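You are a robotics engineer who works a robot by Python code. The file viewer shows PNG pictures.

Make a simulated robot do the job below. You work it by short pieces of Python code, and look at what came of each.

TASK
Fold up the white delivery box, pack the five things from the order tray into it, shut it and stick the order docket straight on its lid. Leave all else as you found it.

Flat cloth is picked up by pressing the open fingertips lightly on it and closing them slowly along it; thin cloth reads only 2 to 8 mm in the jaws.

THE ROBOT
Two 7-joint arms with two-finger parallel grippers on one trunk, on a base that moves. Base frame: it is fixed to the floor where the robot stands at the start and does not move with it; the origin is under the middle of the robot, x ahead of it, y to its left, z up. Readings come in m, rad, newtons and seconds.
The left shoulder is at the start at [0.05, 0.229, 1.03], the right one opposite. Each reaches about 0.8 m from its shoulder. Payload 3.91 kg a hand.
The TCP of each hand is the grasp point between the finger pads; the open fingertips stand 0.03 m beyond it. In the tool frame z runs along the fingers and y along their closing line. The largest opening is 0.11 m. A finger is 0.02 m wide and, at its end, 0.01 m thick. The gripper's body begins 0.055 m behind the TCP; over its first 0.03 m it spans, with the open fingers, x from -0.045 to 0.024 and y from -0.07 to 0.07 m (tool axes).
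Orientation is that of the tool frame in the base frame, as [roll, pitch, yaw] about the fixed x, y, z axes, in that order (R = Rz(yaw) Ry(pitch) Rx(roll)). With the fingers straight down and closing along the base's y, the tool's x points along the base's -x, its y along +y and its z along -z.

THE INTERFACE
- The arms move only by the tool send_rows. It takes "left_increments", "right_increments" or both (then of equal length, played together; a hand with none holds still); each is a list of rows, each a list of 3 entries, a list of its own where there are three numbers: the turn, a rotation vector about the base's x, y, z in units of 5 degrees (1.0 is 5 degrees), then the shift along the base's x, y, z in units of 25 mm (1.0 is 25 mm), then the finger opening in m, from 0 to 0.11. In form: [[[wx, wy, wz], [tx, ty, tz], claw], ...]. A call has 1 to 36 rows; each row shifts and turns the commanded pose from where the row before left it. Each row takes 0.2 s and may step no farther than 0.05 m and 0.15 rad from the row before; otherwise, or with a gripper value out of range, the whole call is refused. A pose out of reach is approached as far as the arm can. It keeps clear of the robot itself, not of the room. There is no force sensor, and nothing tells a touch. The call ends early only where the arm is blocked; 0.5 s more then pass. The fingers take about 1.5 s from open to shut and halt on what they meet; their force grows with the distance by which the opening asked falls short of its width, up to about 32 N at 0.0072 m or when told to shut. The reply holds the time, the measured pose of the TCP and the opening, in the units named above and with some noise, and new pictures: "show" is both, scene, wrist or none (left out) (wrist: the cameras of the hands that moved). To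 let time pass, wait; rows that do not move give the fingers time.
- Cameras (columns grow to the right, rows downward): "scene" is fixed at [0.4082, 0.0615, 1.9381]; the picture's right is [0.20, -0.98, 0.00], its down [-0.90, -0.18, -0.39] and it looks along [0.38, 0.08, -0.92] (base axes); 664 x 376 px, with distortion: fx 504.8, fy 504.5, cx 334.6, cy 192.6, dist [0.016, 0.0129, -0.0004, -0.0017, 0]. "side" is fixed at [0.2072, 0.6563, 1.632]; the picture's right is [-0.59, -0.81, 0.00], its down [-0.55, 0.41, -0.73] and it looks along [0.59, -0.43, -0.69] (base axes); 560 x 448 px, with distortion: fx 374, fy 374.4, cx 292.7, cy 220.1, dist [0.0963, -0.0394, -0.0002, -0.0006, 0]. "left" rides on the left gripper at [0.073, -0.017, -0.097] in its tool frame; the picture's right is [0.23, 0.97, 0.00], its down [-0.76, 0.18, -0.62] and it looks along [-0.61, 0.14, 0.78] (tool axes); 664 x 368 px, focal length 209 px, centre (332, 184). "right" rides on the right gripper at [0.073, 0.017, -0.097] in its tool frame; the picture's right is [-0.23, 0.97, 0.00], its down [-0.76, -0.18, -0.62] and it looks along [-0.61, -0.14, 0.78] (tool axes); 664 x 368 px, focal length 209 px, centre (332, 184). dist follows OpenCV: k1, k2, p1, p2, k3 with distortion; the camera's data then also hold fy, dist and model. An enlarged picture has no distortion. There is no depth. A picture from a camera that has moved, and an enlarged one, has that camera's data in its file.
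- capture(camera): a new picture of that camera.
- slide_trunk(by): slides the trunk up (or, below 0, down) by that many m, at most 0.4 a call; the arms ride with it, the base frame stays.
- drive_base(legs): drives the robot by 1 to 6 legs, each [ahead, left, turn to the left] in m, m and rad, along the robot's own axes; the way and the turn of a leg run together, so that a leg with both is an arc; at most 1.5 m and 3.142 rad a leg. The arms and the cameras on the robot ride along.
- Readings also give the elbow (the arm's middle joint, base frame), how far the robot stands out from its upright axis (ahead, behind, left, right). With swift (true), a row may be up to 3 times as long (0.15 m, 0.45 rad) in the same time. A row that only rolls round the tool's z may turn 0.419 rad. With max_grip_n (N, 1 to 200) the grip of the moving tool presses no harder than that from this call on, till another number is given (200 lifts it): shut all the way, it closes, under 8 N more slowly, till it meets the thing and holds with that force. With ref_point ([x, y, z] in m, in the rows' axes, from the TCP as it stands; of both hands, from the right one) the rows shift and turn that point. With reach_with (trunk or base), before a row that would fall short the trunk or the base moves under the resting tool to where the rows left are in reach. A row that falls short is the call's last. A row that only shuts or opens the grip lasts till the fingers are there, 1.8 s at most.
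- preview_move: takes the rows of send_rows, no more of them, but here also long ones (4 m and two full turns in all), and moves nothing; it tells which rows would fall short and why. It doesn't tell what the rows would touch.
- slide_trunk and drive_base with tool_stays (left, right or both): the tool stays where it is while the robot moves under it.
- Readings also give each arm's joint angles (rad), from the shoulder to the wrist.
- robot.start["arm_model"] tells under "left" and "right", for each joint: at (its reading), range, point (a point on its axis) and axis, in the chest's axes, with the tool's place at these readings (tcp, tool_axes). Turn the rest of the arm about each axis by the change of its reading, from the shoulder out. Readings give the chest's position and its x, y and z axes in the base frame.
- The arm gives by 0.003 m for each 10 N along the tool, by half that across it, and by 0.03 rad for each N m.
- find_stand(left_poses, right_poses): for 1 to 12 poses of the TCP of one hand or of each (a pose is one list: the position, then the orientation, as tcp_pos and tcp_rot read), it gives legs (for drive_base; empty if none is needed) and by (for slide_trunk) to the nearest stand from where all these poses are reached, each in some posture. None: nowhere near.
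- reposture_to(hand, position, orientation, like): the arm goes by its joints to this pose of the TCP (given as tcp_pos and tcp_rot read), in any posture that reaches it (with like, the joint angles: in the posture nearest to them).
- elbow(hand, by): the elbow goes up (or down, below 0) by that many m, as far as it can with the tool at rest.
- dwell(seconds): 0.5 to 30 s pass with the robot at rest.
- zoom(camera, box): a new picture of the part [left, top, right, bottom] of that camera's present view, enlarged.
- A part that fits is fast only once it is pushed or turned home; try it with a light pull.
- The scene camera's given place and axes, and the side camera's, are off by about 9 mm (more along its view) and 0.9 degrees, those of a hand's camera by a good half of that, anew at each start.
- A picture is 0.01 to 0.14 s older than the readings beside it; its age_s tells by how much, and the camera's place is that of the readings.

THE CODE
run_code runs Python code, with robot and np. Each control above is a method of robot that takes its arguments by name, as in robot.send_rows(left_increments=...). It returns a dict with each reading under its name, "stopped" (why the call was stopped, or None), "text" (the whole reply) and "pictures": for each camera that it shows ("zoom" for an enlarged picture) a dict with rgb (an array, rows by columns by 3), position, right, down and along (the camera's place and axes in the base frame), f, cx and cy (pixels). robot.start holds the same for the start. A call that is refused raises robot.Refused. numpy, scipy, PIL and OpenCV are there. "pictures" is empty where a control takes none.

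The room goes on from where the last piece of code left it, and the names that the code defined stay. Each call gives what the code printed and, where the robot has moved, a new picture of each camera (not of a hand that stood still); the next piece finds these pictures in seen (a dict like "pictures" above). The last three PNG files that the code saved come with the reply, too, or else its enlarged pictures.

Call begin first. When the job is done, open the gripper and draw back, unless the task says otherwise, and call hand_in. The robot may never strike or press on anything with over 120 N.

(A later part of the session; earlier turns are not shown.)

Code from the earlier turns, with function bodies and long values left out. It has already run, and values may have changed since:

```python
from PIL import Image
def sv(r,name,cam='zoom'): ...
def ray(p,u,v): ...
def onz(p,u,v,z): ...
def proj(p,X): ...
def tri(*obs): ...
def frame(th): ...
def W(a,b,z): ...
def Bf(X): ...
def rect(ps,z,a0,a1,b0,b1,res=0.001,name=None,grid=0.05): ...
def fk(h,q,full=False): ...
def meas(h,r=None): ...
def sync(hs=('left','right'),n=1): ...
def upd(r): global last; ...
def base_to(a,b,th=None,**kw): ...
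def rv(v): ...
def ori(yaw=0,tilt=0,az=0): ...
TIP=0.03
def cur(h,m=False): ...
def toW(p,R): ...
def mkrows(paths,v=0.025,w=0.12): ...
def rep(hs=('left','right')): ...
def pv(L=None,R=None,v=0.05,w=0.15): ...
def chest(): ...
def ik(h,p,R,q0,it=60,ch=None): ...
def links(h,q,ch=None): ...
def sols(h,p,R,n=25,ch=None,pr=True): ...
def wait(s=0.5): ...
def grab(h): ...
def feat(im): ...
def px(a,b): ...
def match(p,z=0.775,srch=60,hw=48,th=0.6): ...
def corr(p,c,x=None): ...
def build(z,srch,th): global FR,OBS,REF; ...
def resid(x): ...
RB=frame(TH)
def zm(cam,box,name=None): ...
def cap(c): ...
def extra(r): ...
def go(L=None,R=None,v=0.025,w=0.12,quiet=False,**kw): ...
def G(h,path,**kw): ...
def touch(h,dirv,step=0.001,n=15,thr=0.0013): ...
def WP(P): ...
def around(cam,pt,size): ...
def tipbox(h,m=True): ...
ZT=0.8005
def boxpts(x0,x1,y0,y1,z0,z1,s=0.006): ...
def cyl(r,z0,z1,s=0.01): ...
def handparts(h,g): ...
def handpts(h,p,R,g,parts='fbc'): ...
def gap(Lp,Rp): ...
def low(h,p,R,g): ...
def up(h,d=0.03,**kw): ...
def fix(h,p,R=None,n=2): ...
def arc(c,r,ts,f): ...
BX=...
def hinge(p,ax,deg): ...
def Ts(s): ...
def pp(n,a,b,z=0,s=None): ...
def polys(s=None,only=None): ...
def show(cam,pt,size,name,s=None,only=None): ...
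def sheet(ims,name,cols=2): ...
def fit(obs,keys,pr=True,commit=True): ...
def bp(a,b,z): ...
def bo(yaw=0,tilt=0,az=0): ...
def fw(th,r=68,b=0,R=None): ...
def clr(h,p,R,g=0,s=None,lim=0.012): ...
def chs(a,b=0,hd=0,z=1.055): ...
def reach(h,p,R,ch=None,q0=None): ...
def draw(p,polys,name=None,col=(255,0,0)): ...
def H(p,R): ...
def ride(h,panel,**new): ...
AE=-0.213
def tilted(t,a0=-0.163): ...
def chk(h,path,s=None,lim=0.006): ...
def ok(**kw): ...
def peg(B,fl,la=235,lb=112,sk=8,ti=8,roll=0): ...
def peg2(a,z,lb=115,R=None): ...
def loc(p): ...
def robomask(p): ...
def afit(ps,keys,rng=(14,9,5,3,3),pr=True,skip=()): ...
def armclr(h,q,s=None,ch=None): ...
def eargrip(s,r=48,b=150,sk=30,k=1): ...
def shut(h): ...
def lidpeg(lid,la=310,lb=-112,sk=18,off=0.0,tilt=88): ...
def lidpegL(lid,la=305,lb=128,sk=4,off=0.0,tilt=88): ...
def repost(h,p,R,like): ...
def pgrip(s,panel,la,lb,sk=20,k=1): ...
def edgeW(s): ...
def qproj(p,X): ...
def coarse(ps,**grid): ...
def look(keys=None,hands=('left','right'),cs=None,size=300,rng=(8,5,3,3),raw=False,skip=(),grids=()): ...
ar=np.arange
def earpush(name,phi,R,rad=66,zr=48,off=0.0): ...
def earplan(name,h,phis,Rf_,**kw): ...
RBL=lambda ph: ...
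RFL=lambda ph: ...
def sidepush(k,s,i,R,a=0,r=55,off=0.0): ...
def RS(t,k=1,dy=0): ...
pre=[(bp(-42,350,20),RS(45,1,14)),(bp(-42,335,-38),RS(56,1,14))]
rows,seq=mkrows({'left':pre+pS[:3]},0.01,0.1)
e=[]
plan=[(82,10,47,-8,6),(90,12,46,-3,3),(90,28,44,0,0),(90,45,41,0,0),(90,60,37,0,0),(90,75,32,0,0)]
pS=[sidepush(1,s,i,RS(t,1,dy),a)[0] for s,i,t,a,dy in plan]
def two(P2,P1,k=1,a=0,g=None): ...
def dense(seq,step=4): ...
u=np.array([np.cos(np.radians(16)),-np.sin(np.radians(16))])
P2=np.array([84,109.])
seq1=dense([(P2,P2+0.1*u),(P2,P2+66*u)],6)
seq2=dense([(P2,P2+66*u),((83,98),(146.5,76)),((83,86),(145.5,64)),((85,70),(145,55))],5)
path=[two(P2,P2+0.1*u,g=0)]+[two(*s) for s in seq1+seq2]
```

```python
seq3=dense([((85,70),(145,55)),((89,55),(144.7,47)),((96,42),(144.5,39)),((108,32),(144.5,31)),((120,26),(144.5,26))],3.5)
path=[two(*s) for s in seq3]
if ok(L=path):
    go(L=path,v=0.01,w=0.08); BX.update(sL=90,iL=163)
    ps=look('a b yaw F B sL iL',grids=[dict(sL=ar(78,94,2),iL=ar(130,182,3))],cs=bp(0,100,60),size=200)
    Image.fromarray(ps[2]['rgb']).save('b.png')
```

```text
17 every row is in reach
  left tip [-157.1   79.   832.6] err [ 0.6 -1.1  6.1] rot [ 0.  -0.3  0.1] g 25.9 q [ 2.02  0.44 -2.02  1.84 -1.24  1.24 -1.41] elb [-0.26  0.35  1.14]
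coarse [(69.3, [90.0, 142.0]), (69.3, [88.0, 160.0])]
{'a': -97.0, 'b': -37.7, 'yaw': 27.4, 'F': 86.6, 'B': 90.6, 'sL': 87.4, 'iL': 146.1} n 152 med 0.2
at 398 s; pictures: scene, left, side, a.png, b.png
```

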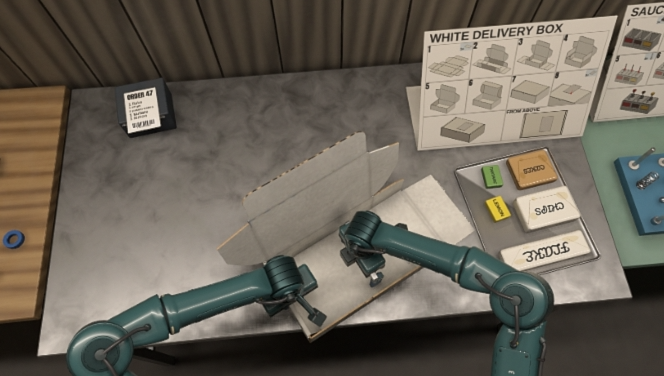

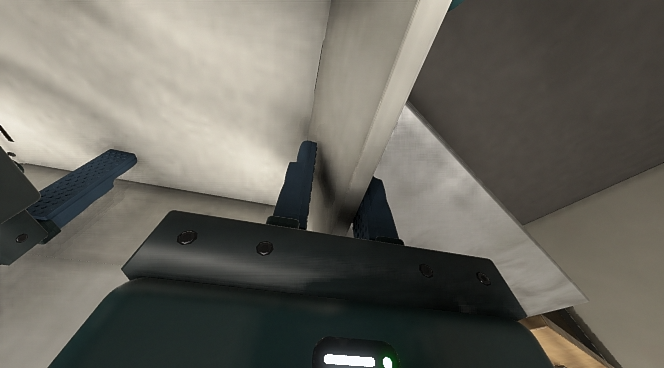

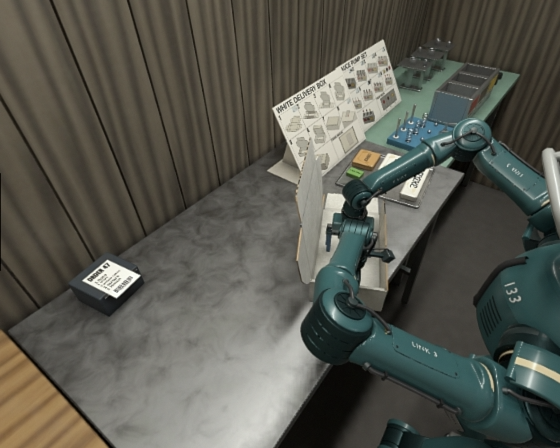

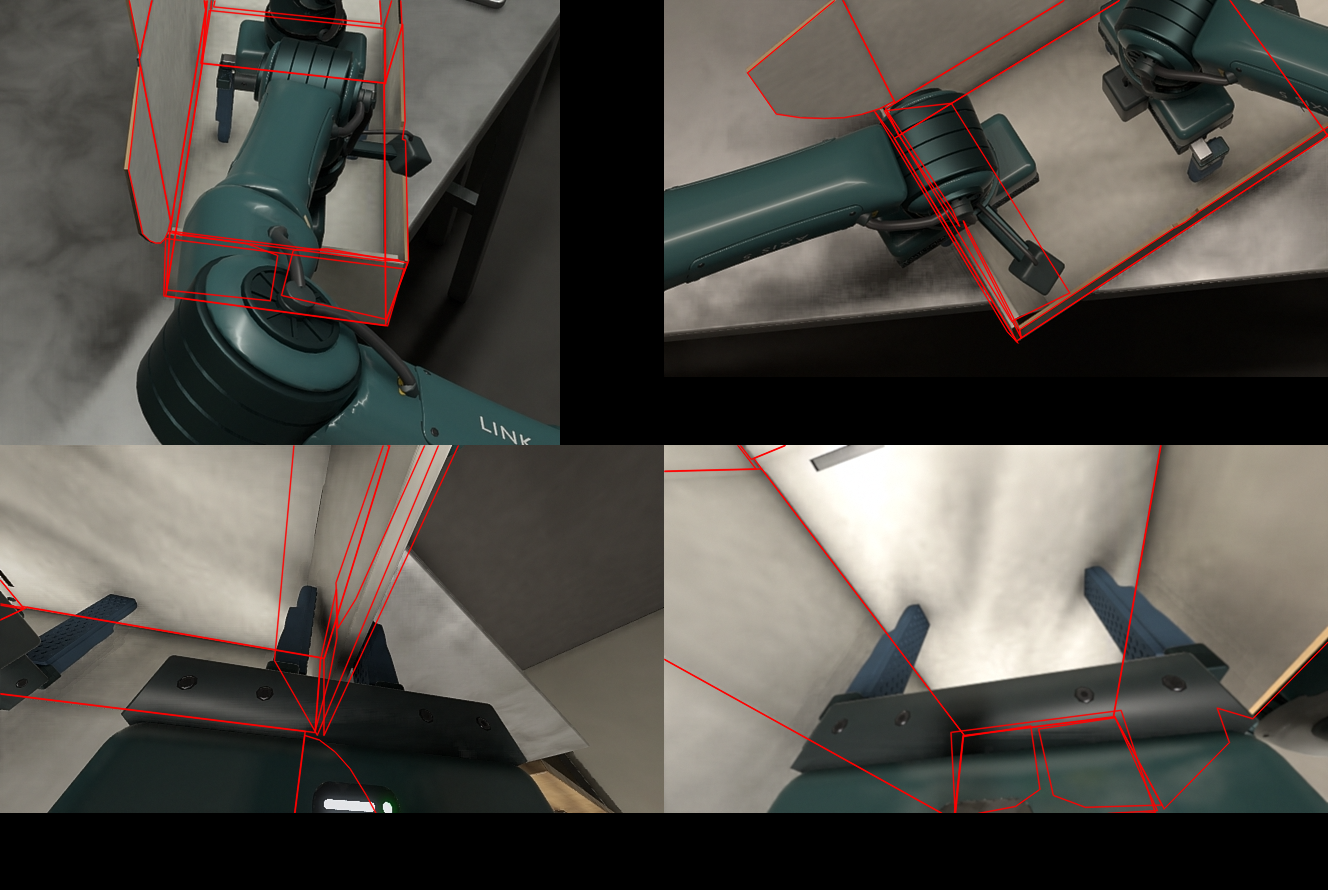

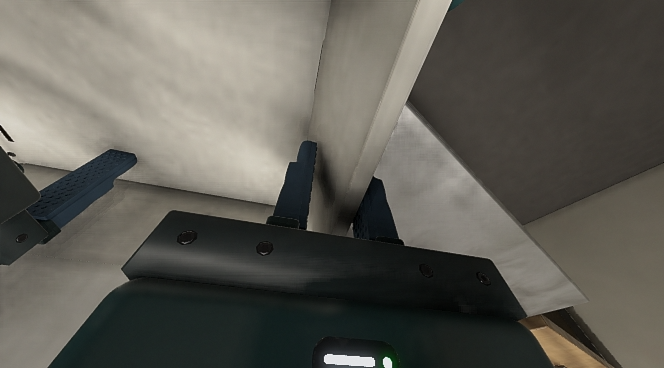

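```python
seq4=dense([((120,26),(144.5,26)),((126,29),(144.5,29)),((135,30),(144.3,30))],3)
go(L=[two(*s) for s in seq4],v=0.01); 
go(L=[two((135,30),(144.3,30),g=0.0)]); wait(0.5); rep(['left'])
i1=zm('left',[200,0,520,260])['rgb']; i2=cap('right')['rgb']
go(L=[two((126,30),(146,30))]); go(L=[two((112,30),(150,30))]); wait(0.5)
i3=zm('left',[200,0,520,260])['rgb']; sheet([i1,i3],'a.png')
```

```text
left tip [-158.3   82.6  832.6] err [ 3.  -3.7  2.1] rot [-1.2 -1.1  0.1] g 20.1 q [ 2.02  0.47 -2.02  1.87 -1.25  1.22 -1.4 ] elb [-0.26  0.36  1.14]
  left tip [-158.3   82.6  832.6] err [ 3.  -3.7  2.1] rot [-1.1 -1.   0.1] g 19.9 q [ 2.02  0.47 -2.02  1.87 -1.25  1.22 -1.4 ] elb [-0.26  0.36  1.14]
  left tip [-158.3   82.7  832.7] err [ 3.  -3.6  2.2] rot [-1.1 -1.   0.1] g 19.8 q [ 2.02  0.47 -2.02  1.87 -1.25  1.22 -1.4 ] elb [-0.26  0.36  1.14]
  left tip [-158.9   82.1  831. ] err [ 0.7 -1.   0.5] rot [ 0.1 -0.6  0. ] g 21.4 q [ 2.02  0.45 -2.02  1.85 -1.24  1.24 -1.4 ] elb [-0.26  0.35  1.14]
  left tip [-157.6   77.5  831.8] err [-0.3 -1.1  1.3] rot [ 0.1 -0.   0.1] g 38.3 q [ 2.01  0.44 -2.02  1.83 -1.23  1.25 -1.41] elb [-0.26  0.34  1.14]
at 402 s; pictures: scene, left, side, a.png
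```

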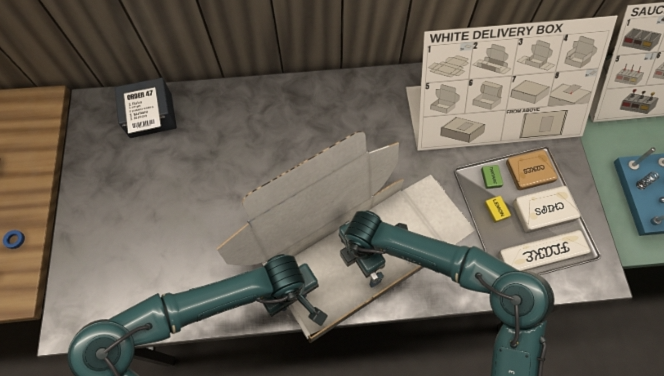

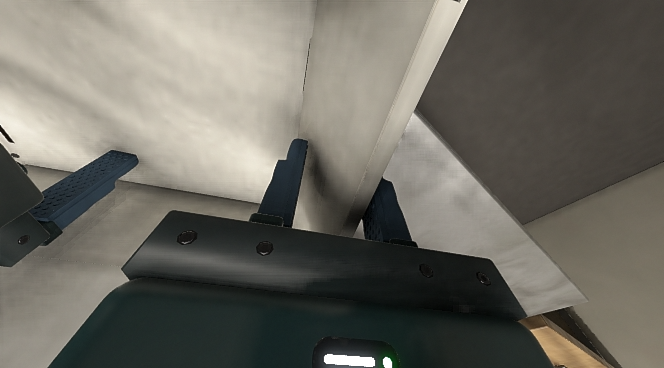

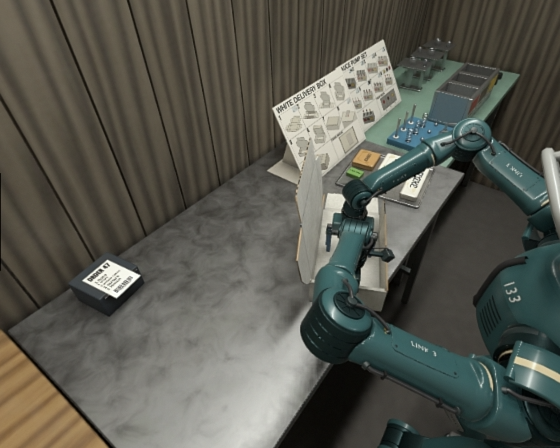

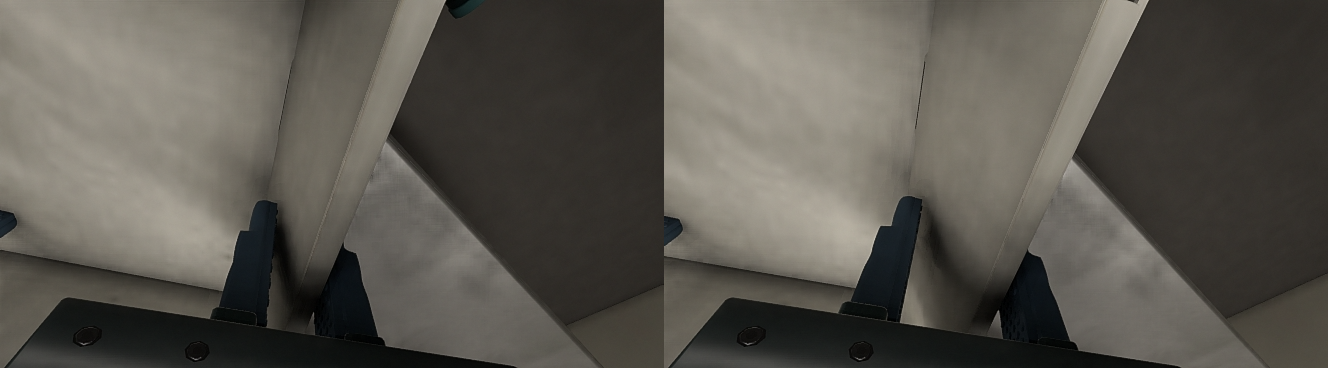

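```python
i1=zm('side',around('side',bp(-80,140,50),60))['rgb']; i2=zm('side',around('side',bp(80,140,50),60))['rgb']
i3=zm('scene',around('scene',bp(-80,130,60),70))['rgb']; i4=zm('scene',around('scene',bp(80,130,60),70))['rgb']
sheet([i1,i2,i3,i4],'a.png'); zm('left',[370,0,490,67],'b.png'); zm('left',[250,20,370,130],'c.png');
```

```text
at 402 s; pictures: a.png, b.png, c.png
```

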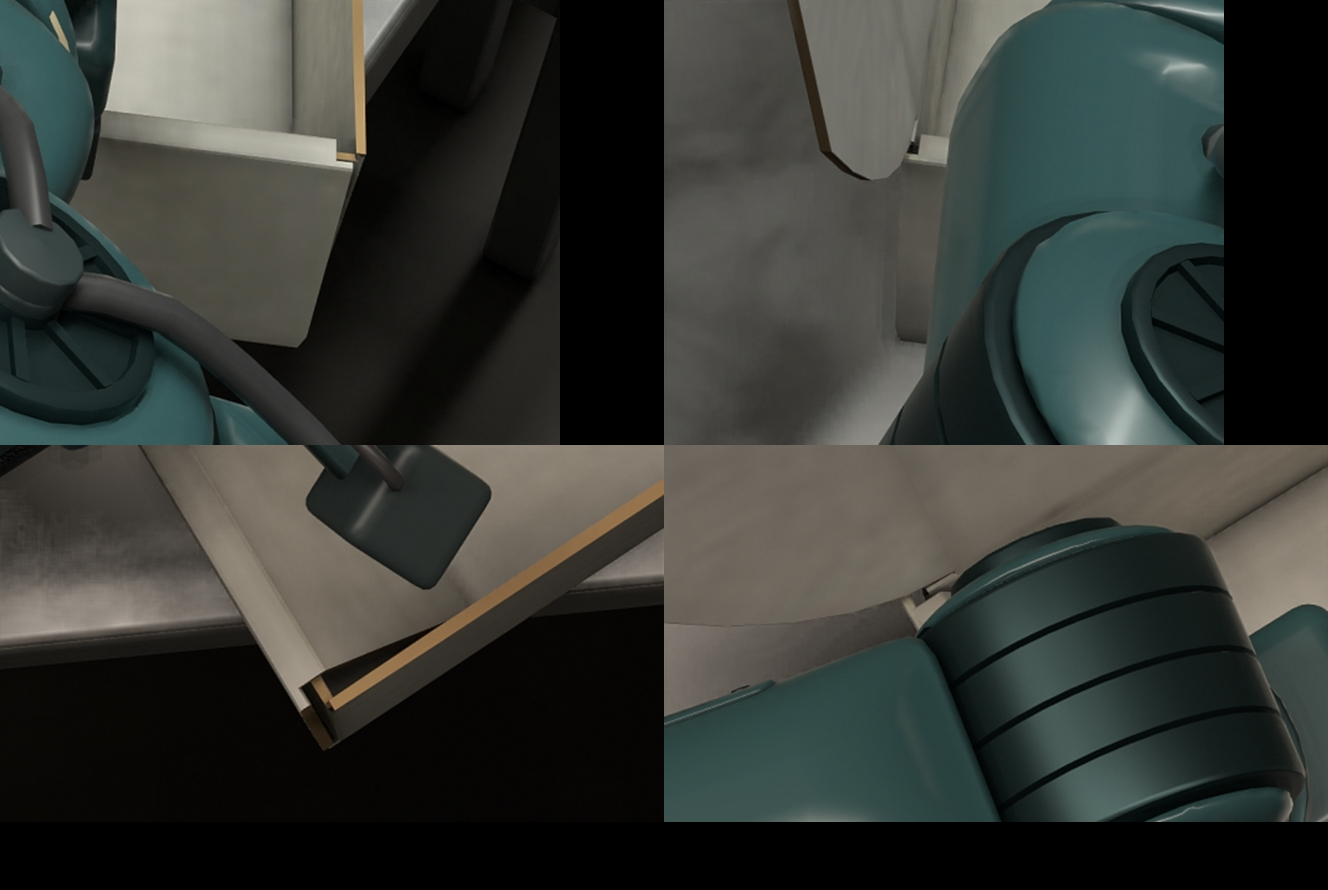

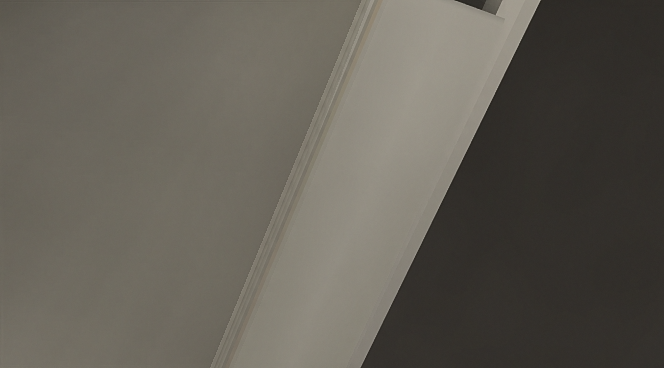

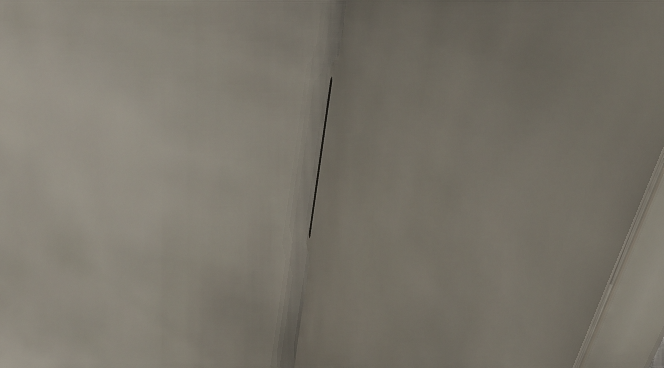

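```python
Q1=zm('side',around('side',bp(-88,140,80),36)); Q2=zm('scene',around('scene',bp(-88,135,80),45)); Q3=zm('left',[405,0,485,44])
im=[Q1['rgb'],Q2['rgb'],Q3['rgb']]; 
for n,i in zip('abc',im): Image.fromarray(np.clip(i.astype(float)*1.3,0,255).astype(np.uint8)).save(n+'.png')
```

```text
at 402 s; pictures: a.png, b.png, c.png
```

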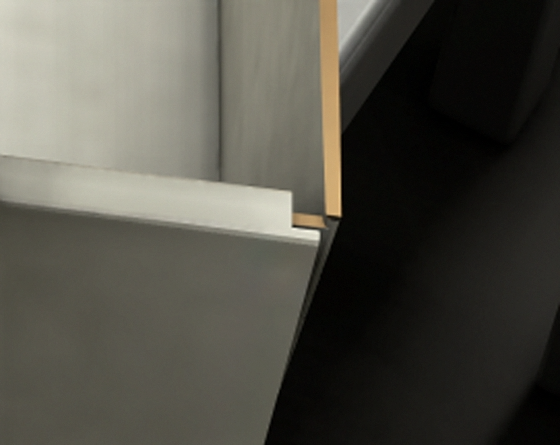

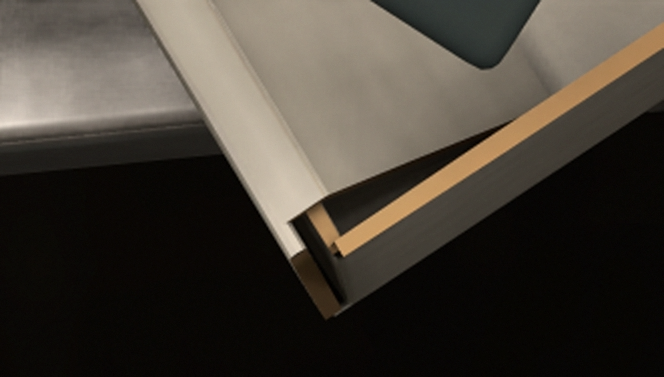

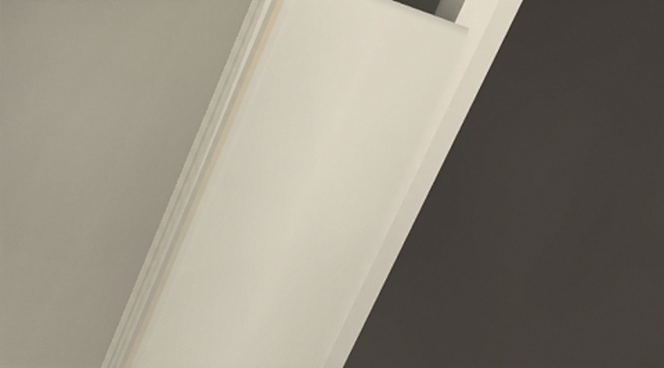

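```python
for n,o in dict(strip_in=[(Q1,291,191),(Q2,327,197)],strip_out=[(Q1,292,227),(Q2,288,221)],strip_out3=[(Q1,292,227),(Q2,288,221),(Q3,467,29)],outer_in=[(Q1,319,230),(Q2,304,249)],outer_out=[(Q1,318,244),(Q2,293,258)],front_out=[(Q1,341,216),(Q2,342,256)],front_in=[(Q1,327,215),(Q2,334,243)]).items():
    X,e=tri(*o); print(n,np.round(loc(Bf(X)),1),np.round(np.array(e)*1000,1))
```

```text
strip_in [-87.9 136.6  85.3] [0.1 0.1]
strip_out [-87.9 142.8  84.4] [0.1 0.1]
strip_out3 [-87.4 143.6  85.9] [0.4 1.  1.1]
outer_in [-92.1 142.8  84.5] [0. 0.]
outer_out [-92.1 144.7  83.4] [0. 0.]
front_out [-95.6 139.   83.8] [0.1 0.1]
front_in [-93.5 139.   83.6] [0. 0.]
at 402 s; pictures: none, as the robot has not moved
```

```python
def pinch(t,g,k=1,d=62,R0=(144.6,84),gc=None,a=0):
    tr=np.radians(t); z=np.array([-np.sin(tr),-np.cos(tr)]); u=np.array([np.cos(tr),-np.sin(tr)])
    P1=np.array(R0)+d*z; c=P1-g/2*u
    return (bp(a,k*c[0],c[1]),RS(t,k),(g if gc is None else gc)/1000)
path=[pinch(-4,46),pinch(-10,50)]
print(gap(path[1][:2]+(0.05,),cur('right')+(0.11,)))
if ok(L=path):
    go(L=path,v=0.005,w=0.05); go(L=[pinch(-10,g) for g in (46,42,38,34)])
    go(L=[pinch(-10,31,gc=26)]); go(L=[pinch(-10,28,gc=15)]); wait(0.5); rep(['left'])
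    i1=cap('left')['rgb']; sheet([i1],'a.png')
```

```text
0.03141173474509248
2 every row is in reach
  left tip [-156.8   79.1  819.2] err [0.4 0.7 0.1] rot [0.1 0.1 0.1] g 49.6 q [ 1.98  0.3  -2.04  1.7  -1.18  1.38 -1.43] elb [-0.25  0.3   1.14]
  left tip [-159.4   84.6  821.9] err [ 1.4 -0.8  1.4] rot [-0.8 -0.4  0.2] g 35.5 q [ 2.    0.33 -2.06  1.73 -1.17  1.36 -1.43] elb [-0.25  0.31  1.14]
  left tip [-161.3   85.8  822.6] err [ 0.2 -0.9  1.9] rot [-1.1 -0.6  0. ] g 29.4 q [ 2.01  0.34 -2.06  1.75 -1.18  1.35 -1.43] elb [-0.26  0.31  1.14]
  left tip [-162.3   88.2  823.4] err [-0.1  0.2  2.4] rot [-1.5 -1.   0. ] g 19.0 q [ 2.01  0.35 -2.06  1.76 -1.18  1.34 -1.43] elb [-0.25  0.32  1.15]
  left tip [-162.2   88.3  823.3] err [-0.   0.3  2.3] rot [-1.5 -1.  -0. ] g 19.0 q [ 2.01  0.35 -2.06  1.76 -1.18  1.34 -1.43] elb [-0.25  0.32  1.15]
at 407 s; pictures: scene, left, side, a.png
```

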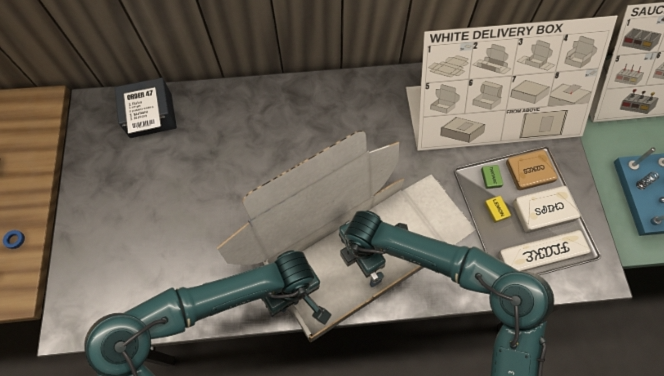

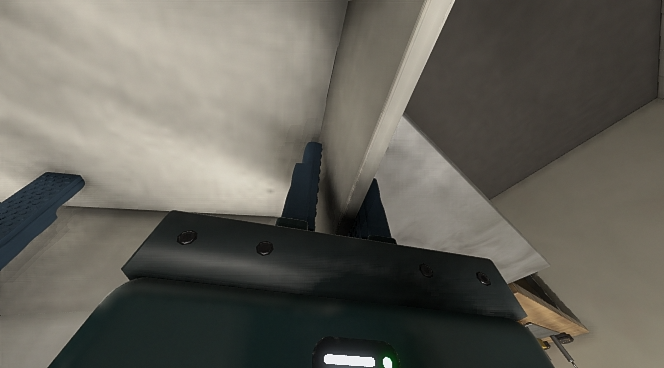

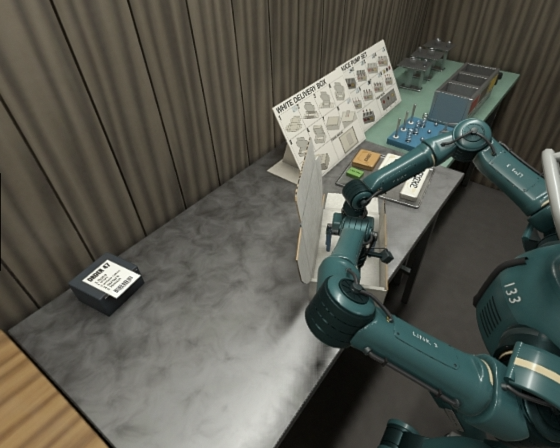

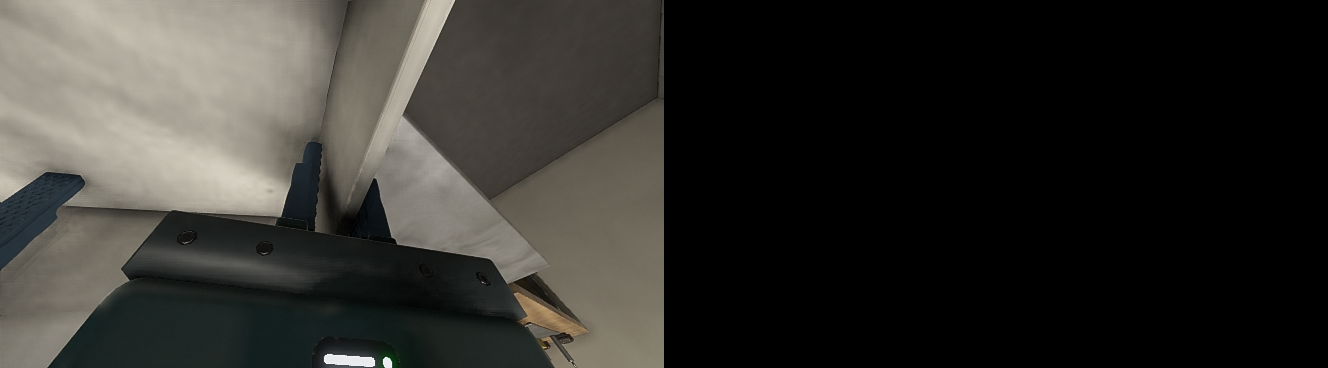

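```python
go(L=[pinch(-8,18,gc=8,R0=(144.8,85))],v=0.003,w=0.03); go(L=[pinch(-4,14,gc=3,R0=(144.8,85))],v=0.003,w=0.03); go(L=[pinch(0,9.5,gc=0,R0=(144.8,85))],v=0.003,w=0.03); wait(0.5); rep(['left'])
i1=zm('left',[200,0,520,260])['rgb']
go(L=[pinch(0,9.5,gc=20,R0=(144.8,85))]); go(L=[pinch(0,9.5,gc=40,R0=(144.8,85))]); wait(1)
i2=zm('left',[200,0,520,260])['rgb']; sheet([i1,i2],'b.png')
BX.update(sL=90,iL=180,eFL=90,eBL=90,F=89); ps=look('a b yaw F B',cs=bp(0,100,60),size=200)
```

```text
left tip [-161.2   89.4  823.4] err [ 2.4 -1.2  0.5] rot [-1.7 -1.2 -0.1] g 14.2 q [ 2.02  0.39 -2.05  1.8  -1.2   1.31 -1.42] elb [-0.26  0.33  1.15]
  left tip [-160.3   85.9  824.2] err [ 2.1 -2.6  1. ] rot [-2.2 -1.5 -0. ] g 9.3 q [ 2.02  0.44 -2.04  1.85 -1.24  1.25 -1.41] elb [-0.26  0.34  1.14]
  left tip [-160.2   85.6  824. ] err [ 1.3 -1.1  0.5] rot [ 0.4 -0.1 -0.1] g 8.9 q [ 2.01  0.46 -2.04  1.86 -1.25  1.23 -1.4 ] elb [-0.26  0.35  1.14]
  left tip [-160.2   85.5  824. ] err [ 1.3 -1.1  0.5] rot [ 0.3 -0.2 -0.1] g 8.9 q [ 2.01  0.46 -2.04  1.86 -1.25  1.23 -1.4 ] elb [-0.26  0.35  1.14]
  left tip [-160.    85.3  824.6] err [ 1.4 -1.4  1.1] rot [ 0.2 -0.3  0. ] g 19.9 q [ 2.02  0.46 -2.04  1.86 -1.25  1.23 -1.4 ] elb [-0.27  0.35  1.14]
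  left tip [-159.8   85.2  824.2] err [ 1.7 -1.5  0.7] rot [ 0.2 -0.3  0. ] g 39.9 q [ 2.02  0.46 -2.04  1.86 -1.25  1.23 -1.4 ] elb [-0.27  0.35  1.14]
{'a': -95.9, 'b': -40.7, 'yaw': 27.6, 'F': 87.0, 'B': 89.7} n 171 med 0.2
at 413 s; pictures: scene, left, side, b.png, a.png
```

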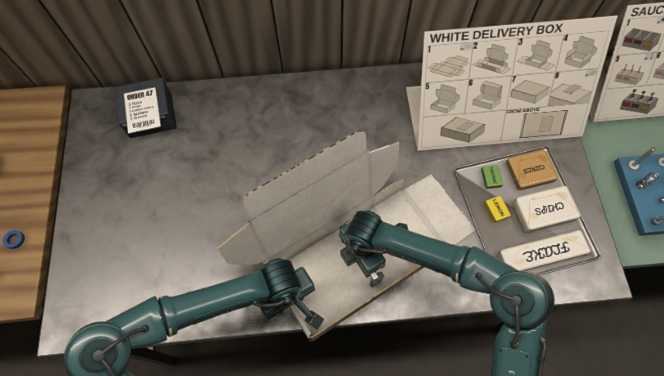

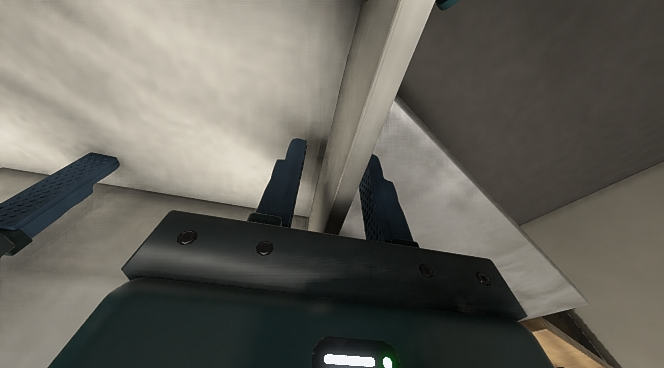

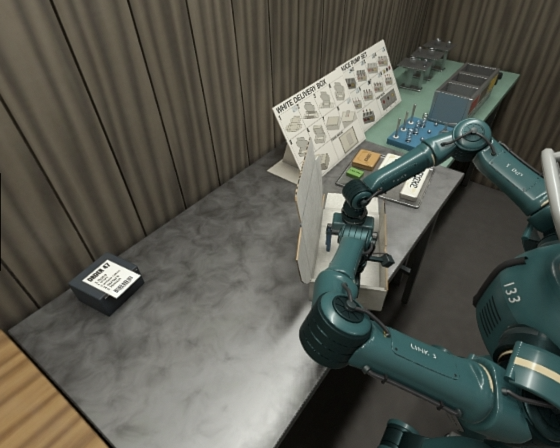

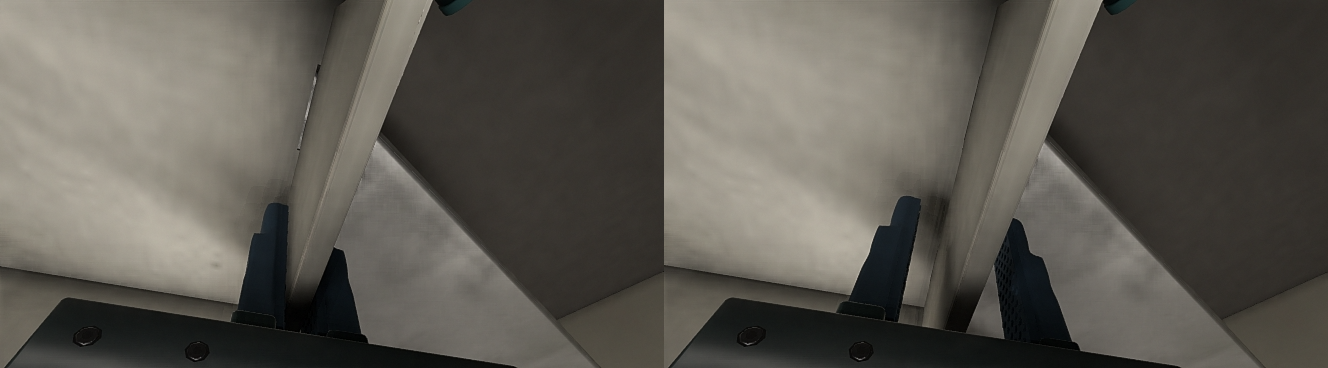

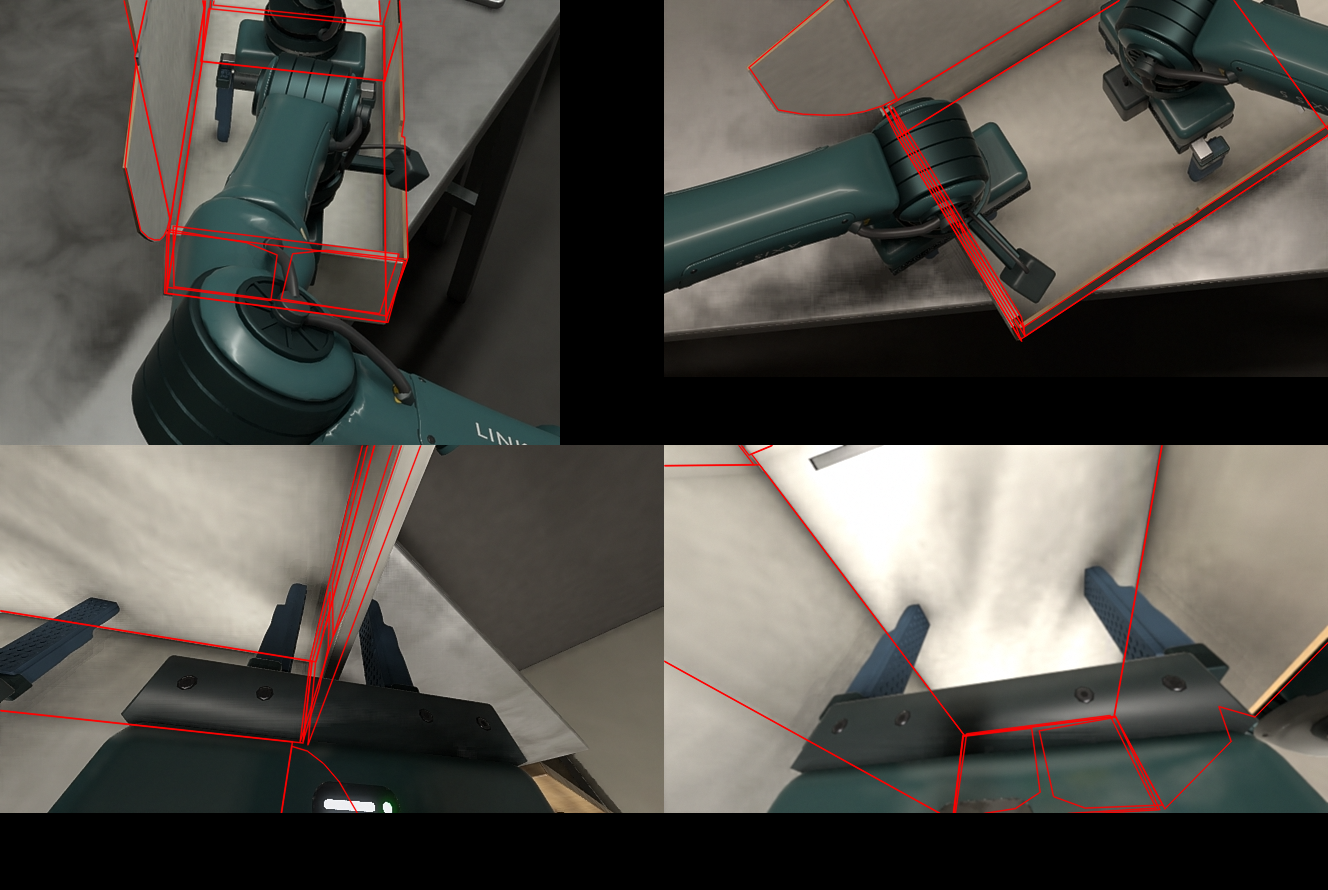

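```python
path=[(bp(0,-45,125),),(bp(-20,-200,170),None,0.0),([-0.12,-0.42,0.98],ori(-180)),([-0.14,-0.44,0.98],ori(-90)),([-0.2,-0.45,0.98],ori(-30))]
chk('right',path[1:],lim=0.012)
if ok(R=path): go(R=path[:1]); go(R=path[1:],w=0.15,v=0.04)
ps=look('a b yaw F B lid')
g=(bp(0,140,30),bo(0)); go(L=[g],v=0.004); shut('left')
sts=[dict(a=-0.096,b=-0.041+0.079*t,yaw=27.6-54.6*t) for t in np.linspace(0,1,9)[1:]]
path=[ride('left','base',**s) for s in sts]
print([round(float(min(x[:,1].min() for x in polys(dict(BX,**s)))),3) for s in sts])
if ok(L=path):
    go(L=path,v=0.012,w=0.06); BX.update(sts[-1]); go(L=[(None,None,0.04)])
    ps=look('a b yaw F B lid',grids=[dict(a=BX['a']+ar(-0.012,0.013,0.004),b=BX['b']+ar(-0.012,0.013,0.004),yaw=BX['yaw']+ar(-4,4.1,1))])
```

```text
chk 46 [(0, {'f:base': 7})]
33 every row is in reach
  right tip [-77.8 -79.3 923.9] err [-2.7  1.3 -1.6] rot [ 0.3  0.1 -0.1] g 110.0 q [ 2.13  0.32 -2.03  1.41 -1.    1.43  2.04] elb [-0.27 -0.31  1.18]
  right tip [-201.1 -449.1  978.6] err [-1.1  0.9 -1.4] rot [ 0.  -0.3  0.1] g 0.1 q [ 2.34  1.36 -1.9   1.7  -1.35  1.97 -2.26] elb [-0.47 -0.53  1.07]
{'a': -96.3, 'b': -39.6, 'yaw': 27.7, 'F': 86.7, 'B': 90.3, 'lid': -9.3} n 601 med 0.6
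  left tip [-159.9   85.3  830.4] err [ 1.4  0.8 -0.1] rot [ 0.3 -0.3 -0.1] g 39.9 q [ 2.03  0.45 -2.03  1.86 -1.24  1.24 -1.4 ] elb [-0.27  0.35  1.14]
left grip 9.2
[-0.354, -0.346, -0.333, -0.315, -0.312, -0.306, -0.295, -0.28]
8 every row is in reach
  left tip [-32.3 160.2 830.6] err [ 0.1 -2.5  0.1] rot [ 0.  -0.4  0.2] g 9.2 q [ 1.85  0.48 -1.96  1.35 -1.27  1.38 -2.82] elb [-0.26  0.36  1.1 ]
  left tip [-32.4 160.4 830.5] err [ 0.1 -2.3  0. ] rot [ 0.  -0.4  0.2] g 39.8 q [ 1.85  0.49 -1.96  1.35 -1.27  1.38 -2.82] elb [-0.25  0.36  1.1 ]
coarse [(197.6, [-0.096, 0.034, -26.0]), (188.4, [-0.092, 0.034, -27.0])]
{'a': -95.6, 'b': 33.9, 'yaw': -26.2, 'F': 87.2, 'B': 88.7, 'lid': -7.8} n 488 med 0.6
at 429 s; pictures: scene, right, left, side, a.png
```

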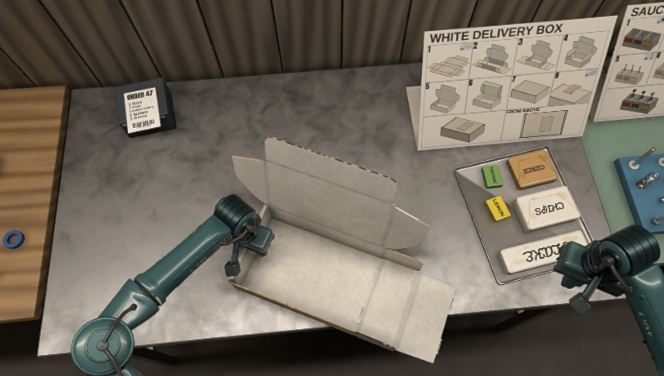

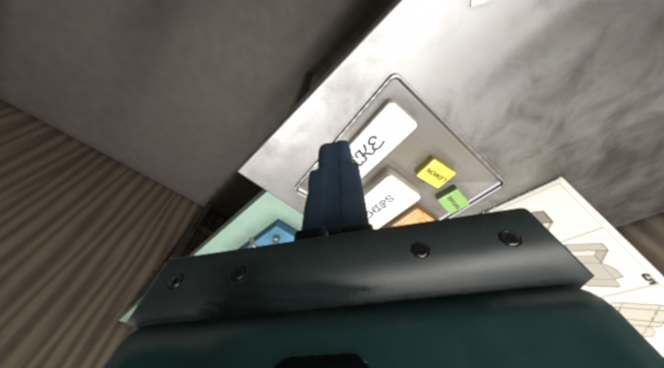

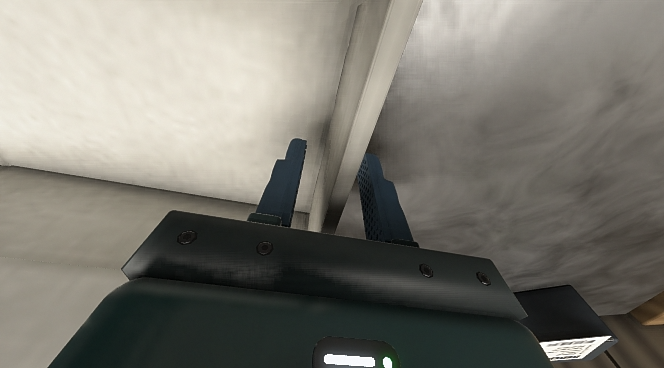

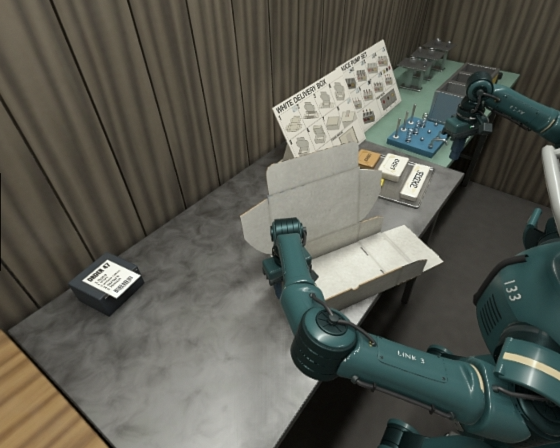

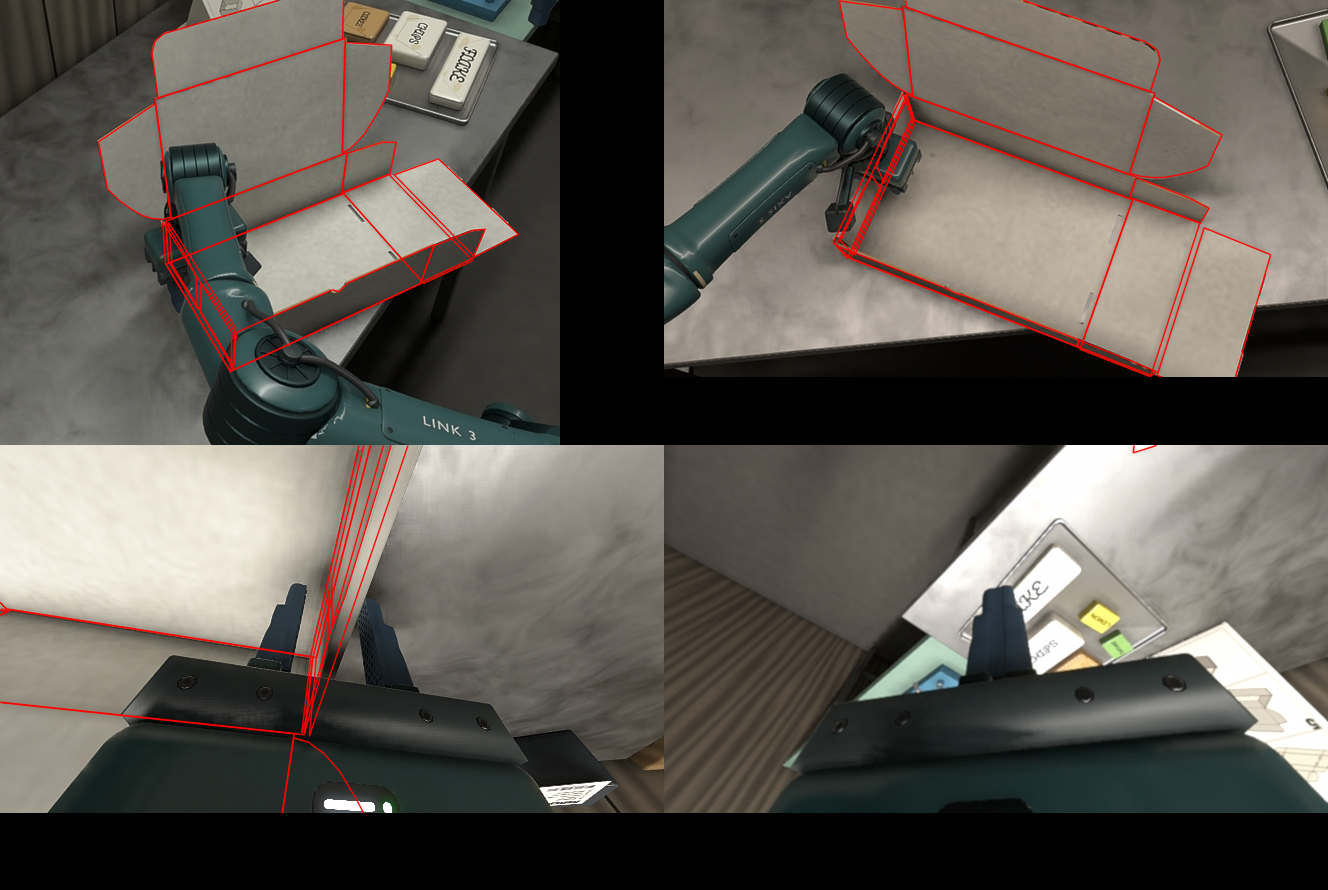

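```python
path=[(bp(0,140,120),),(bp(-5,55,120),bo(0),0.10),(bp(-5,55,12),)]
chk('left',path[1:],lim=0.010)
if ok(L=path):
    go(L=path); go(L=[(bp(-5,55,-5),)],v=0.004)
RBR=lambda ph: bo(-90-max(0,ph-30)*0.3,58-max(0,ph-30)*0.12,90-max(0,ph-30)*0.3)
phs=[-18,0,15,30,45,60,75,90,103,115,126,135]
pB=earplan('eBR','right',phs,RBR,rad=62)
pre=[(bp(135,-275,130),RBR(0))]
chk('right',pre+pB[:1])
if ok(R=pre+pB):
    go(R=pre+pB[:1],w=0.15); go(R=pB[1:],v=0.012)
    go(R=[earpush('eBR',p,RBR(p),rad=62) for p in (120,105,90,75,60)],v=0.012); BX['eBR']=90
    ps=look('a b yaw B lid eBR',grids=[dict(eBR=ar(60,120,2))])
```

```text
chk 13 [(1, {'f:eBL': 8, 'f:eFL': 8, 'f:sL': 4}), (2, {'f:eBL': 1, 'f:eFL': 1, 'f:sL': 1, 'f:iL': 2}), (3, {'f:eFL': 9, 'f:sL': 3, 'f:iL': 2})]
7 every row is in reach
  left tip [-74.8  84.4 815. ] err [ 1.1 -1.   2.5] rot [ 0.1  0.  -0.1] g 100.0 q [ 1.84  0.37 -1.96  1.48 -1.28  1.32 -2.57] elb [-0.24  0.33  1.1 ]
  left tip [-76.   83.4 803. ] err [-0.1 -2.1  7.5] rot [-0.1 -0.1 -0.2] g 100.0 q [ 1.82  0.37 -1.96  1.48 -1.3   1.3  -2.57] elb [-0.24  0.33  1.09]
-18 [ 123. -194.   49.] {} e 0 m 0.55 gap 197 arm-box 144 arm-table 125
0 [ 104. -201.   49.] {} e 0 m 0.51 gap 196 arm-box 144 arm-table 126
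15 [  88. -202.   49.] {} e 0 m 0.49 gap 191 arm-box 143 arm-table 126
30 [  72. -199.   50.] {} e 0 m 0.45 gap 184 arm-box 142 arm-table 128
45 [  57. -192.   50.] {} e 0 m 0.28 gap 173 arm-box 140 arm-table 131
60 [  44. -181.   50.] {} e 0 m 0.00 gap 160 arm-box 141 arm-table 138
75 [  35. -166.   50.] {} e 0 m 0.20 gap 144 arm-box 137 arm-table 147
90 [  30. -149.   51.] {} e 0 m 0.19 gap 127 arm-box 129 arm-table 154
103 [  30. -134.   51.] {} e 0 m 0.20 gap 111 arm-box 117 arm-table 159
115 [  32. -120.   51.] {} e 0 m 0.22 gap 97 arm-box 110 arm-table 161
126 [  36. -110.   50.] {} e 0 m 0.25 gap 87 arm-box 104 arm-table 164
135 [  41. -102.   50.] {} e 0 m 0.28 gap 80 arm-box 104 arm-table 168
  chk 21 []
26 every row is in reach
  right tip [ -74.6 -193.8  846.7] err [-3.5  0.7 -2.3] rot [-0.1  0.2 -0. ] g 0.1 q [ 1.78  1.2  -2.05  1.83 -0.63  0.52 -1.14] elb [-0.4  -0.51  1.05]
  right tip [-108.   -75.4  849.3] err [-3.8  0.7 -1.5] rot [-0.1 -0.  -0.2] g 0.1 q [ 1.86  0.8  -1.99  2.24 -2.32  0.85  1.23] elb [-0.31 -0.44  1.09]
  right tip [-137.7 -148.2  848.9] err [-2.3 -0.5 -1.8] rot [-0.   0.1 -0. ] g 0.1 q [ 2.    1.24 -2.26  2.24 -1.64  0.32  0.01] elb [-0.42 -0.52  1.07]
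coarse [(211.2, [88.0]), (208.2, [90.0])]
{'a': -94.8, 'b': 33.8, 'yaw': -26.4, 'B': 90.6, 'lid': -10.1, 'eBR': 88.8} n 526 med 0.6
at 445 s; pictures: scene, right, left, side, a.png
```

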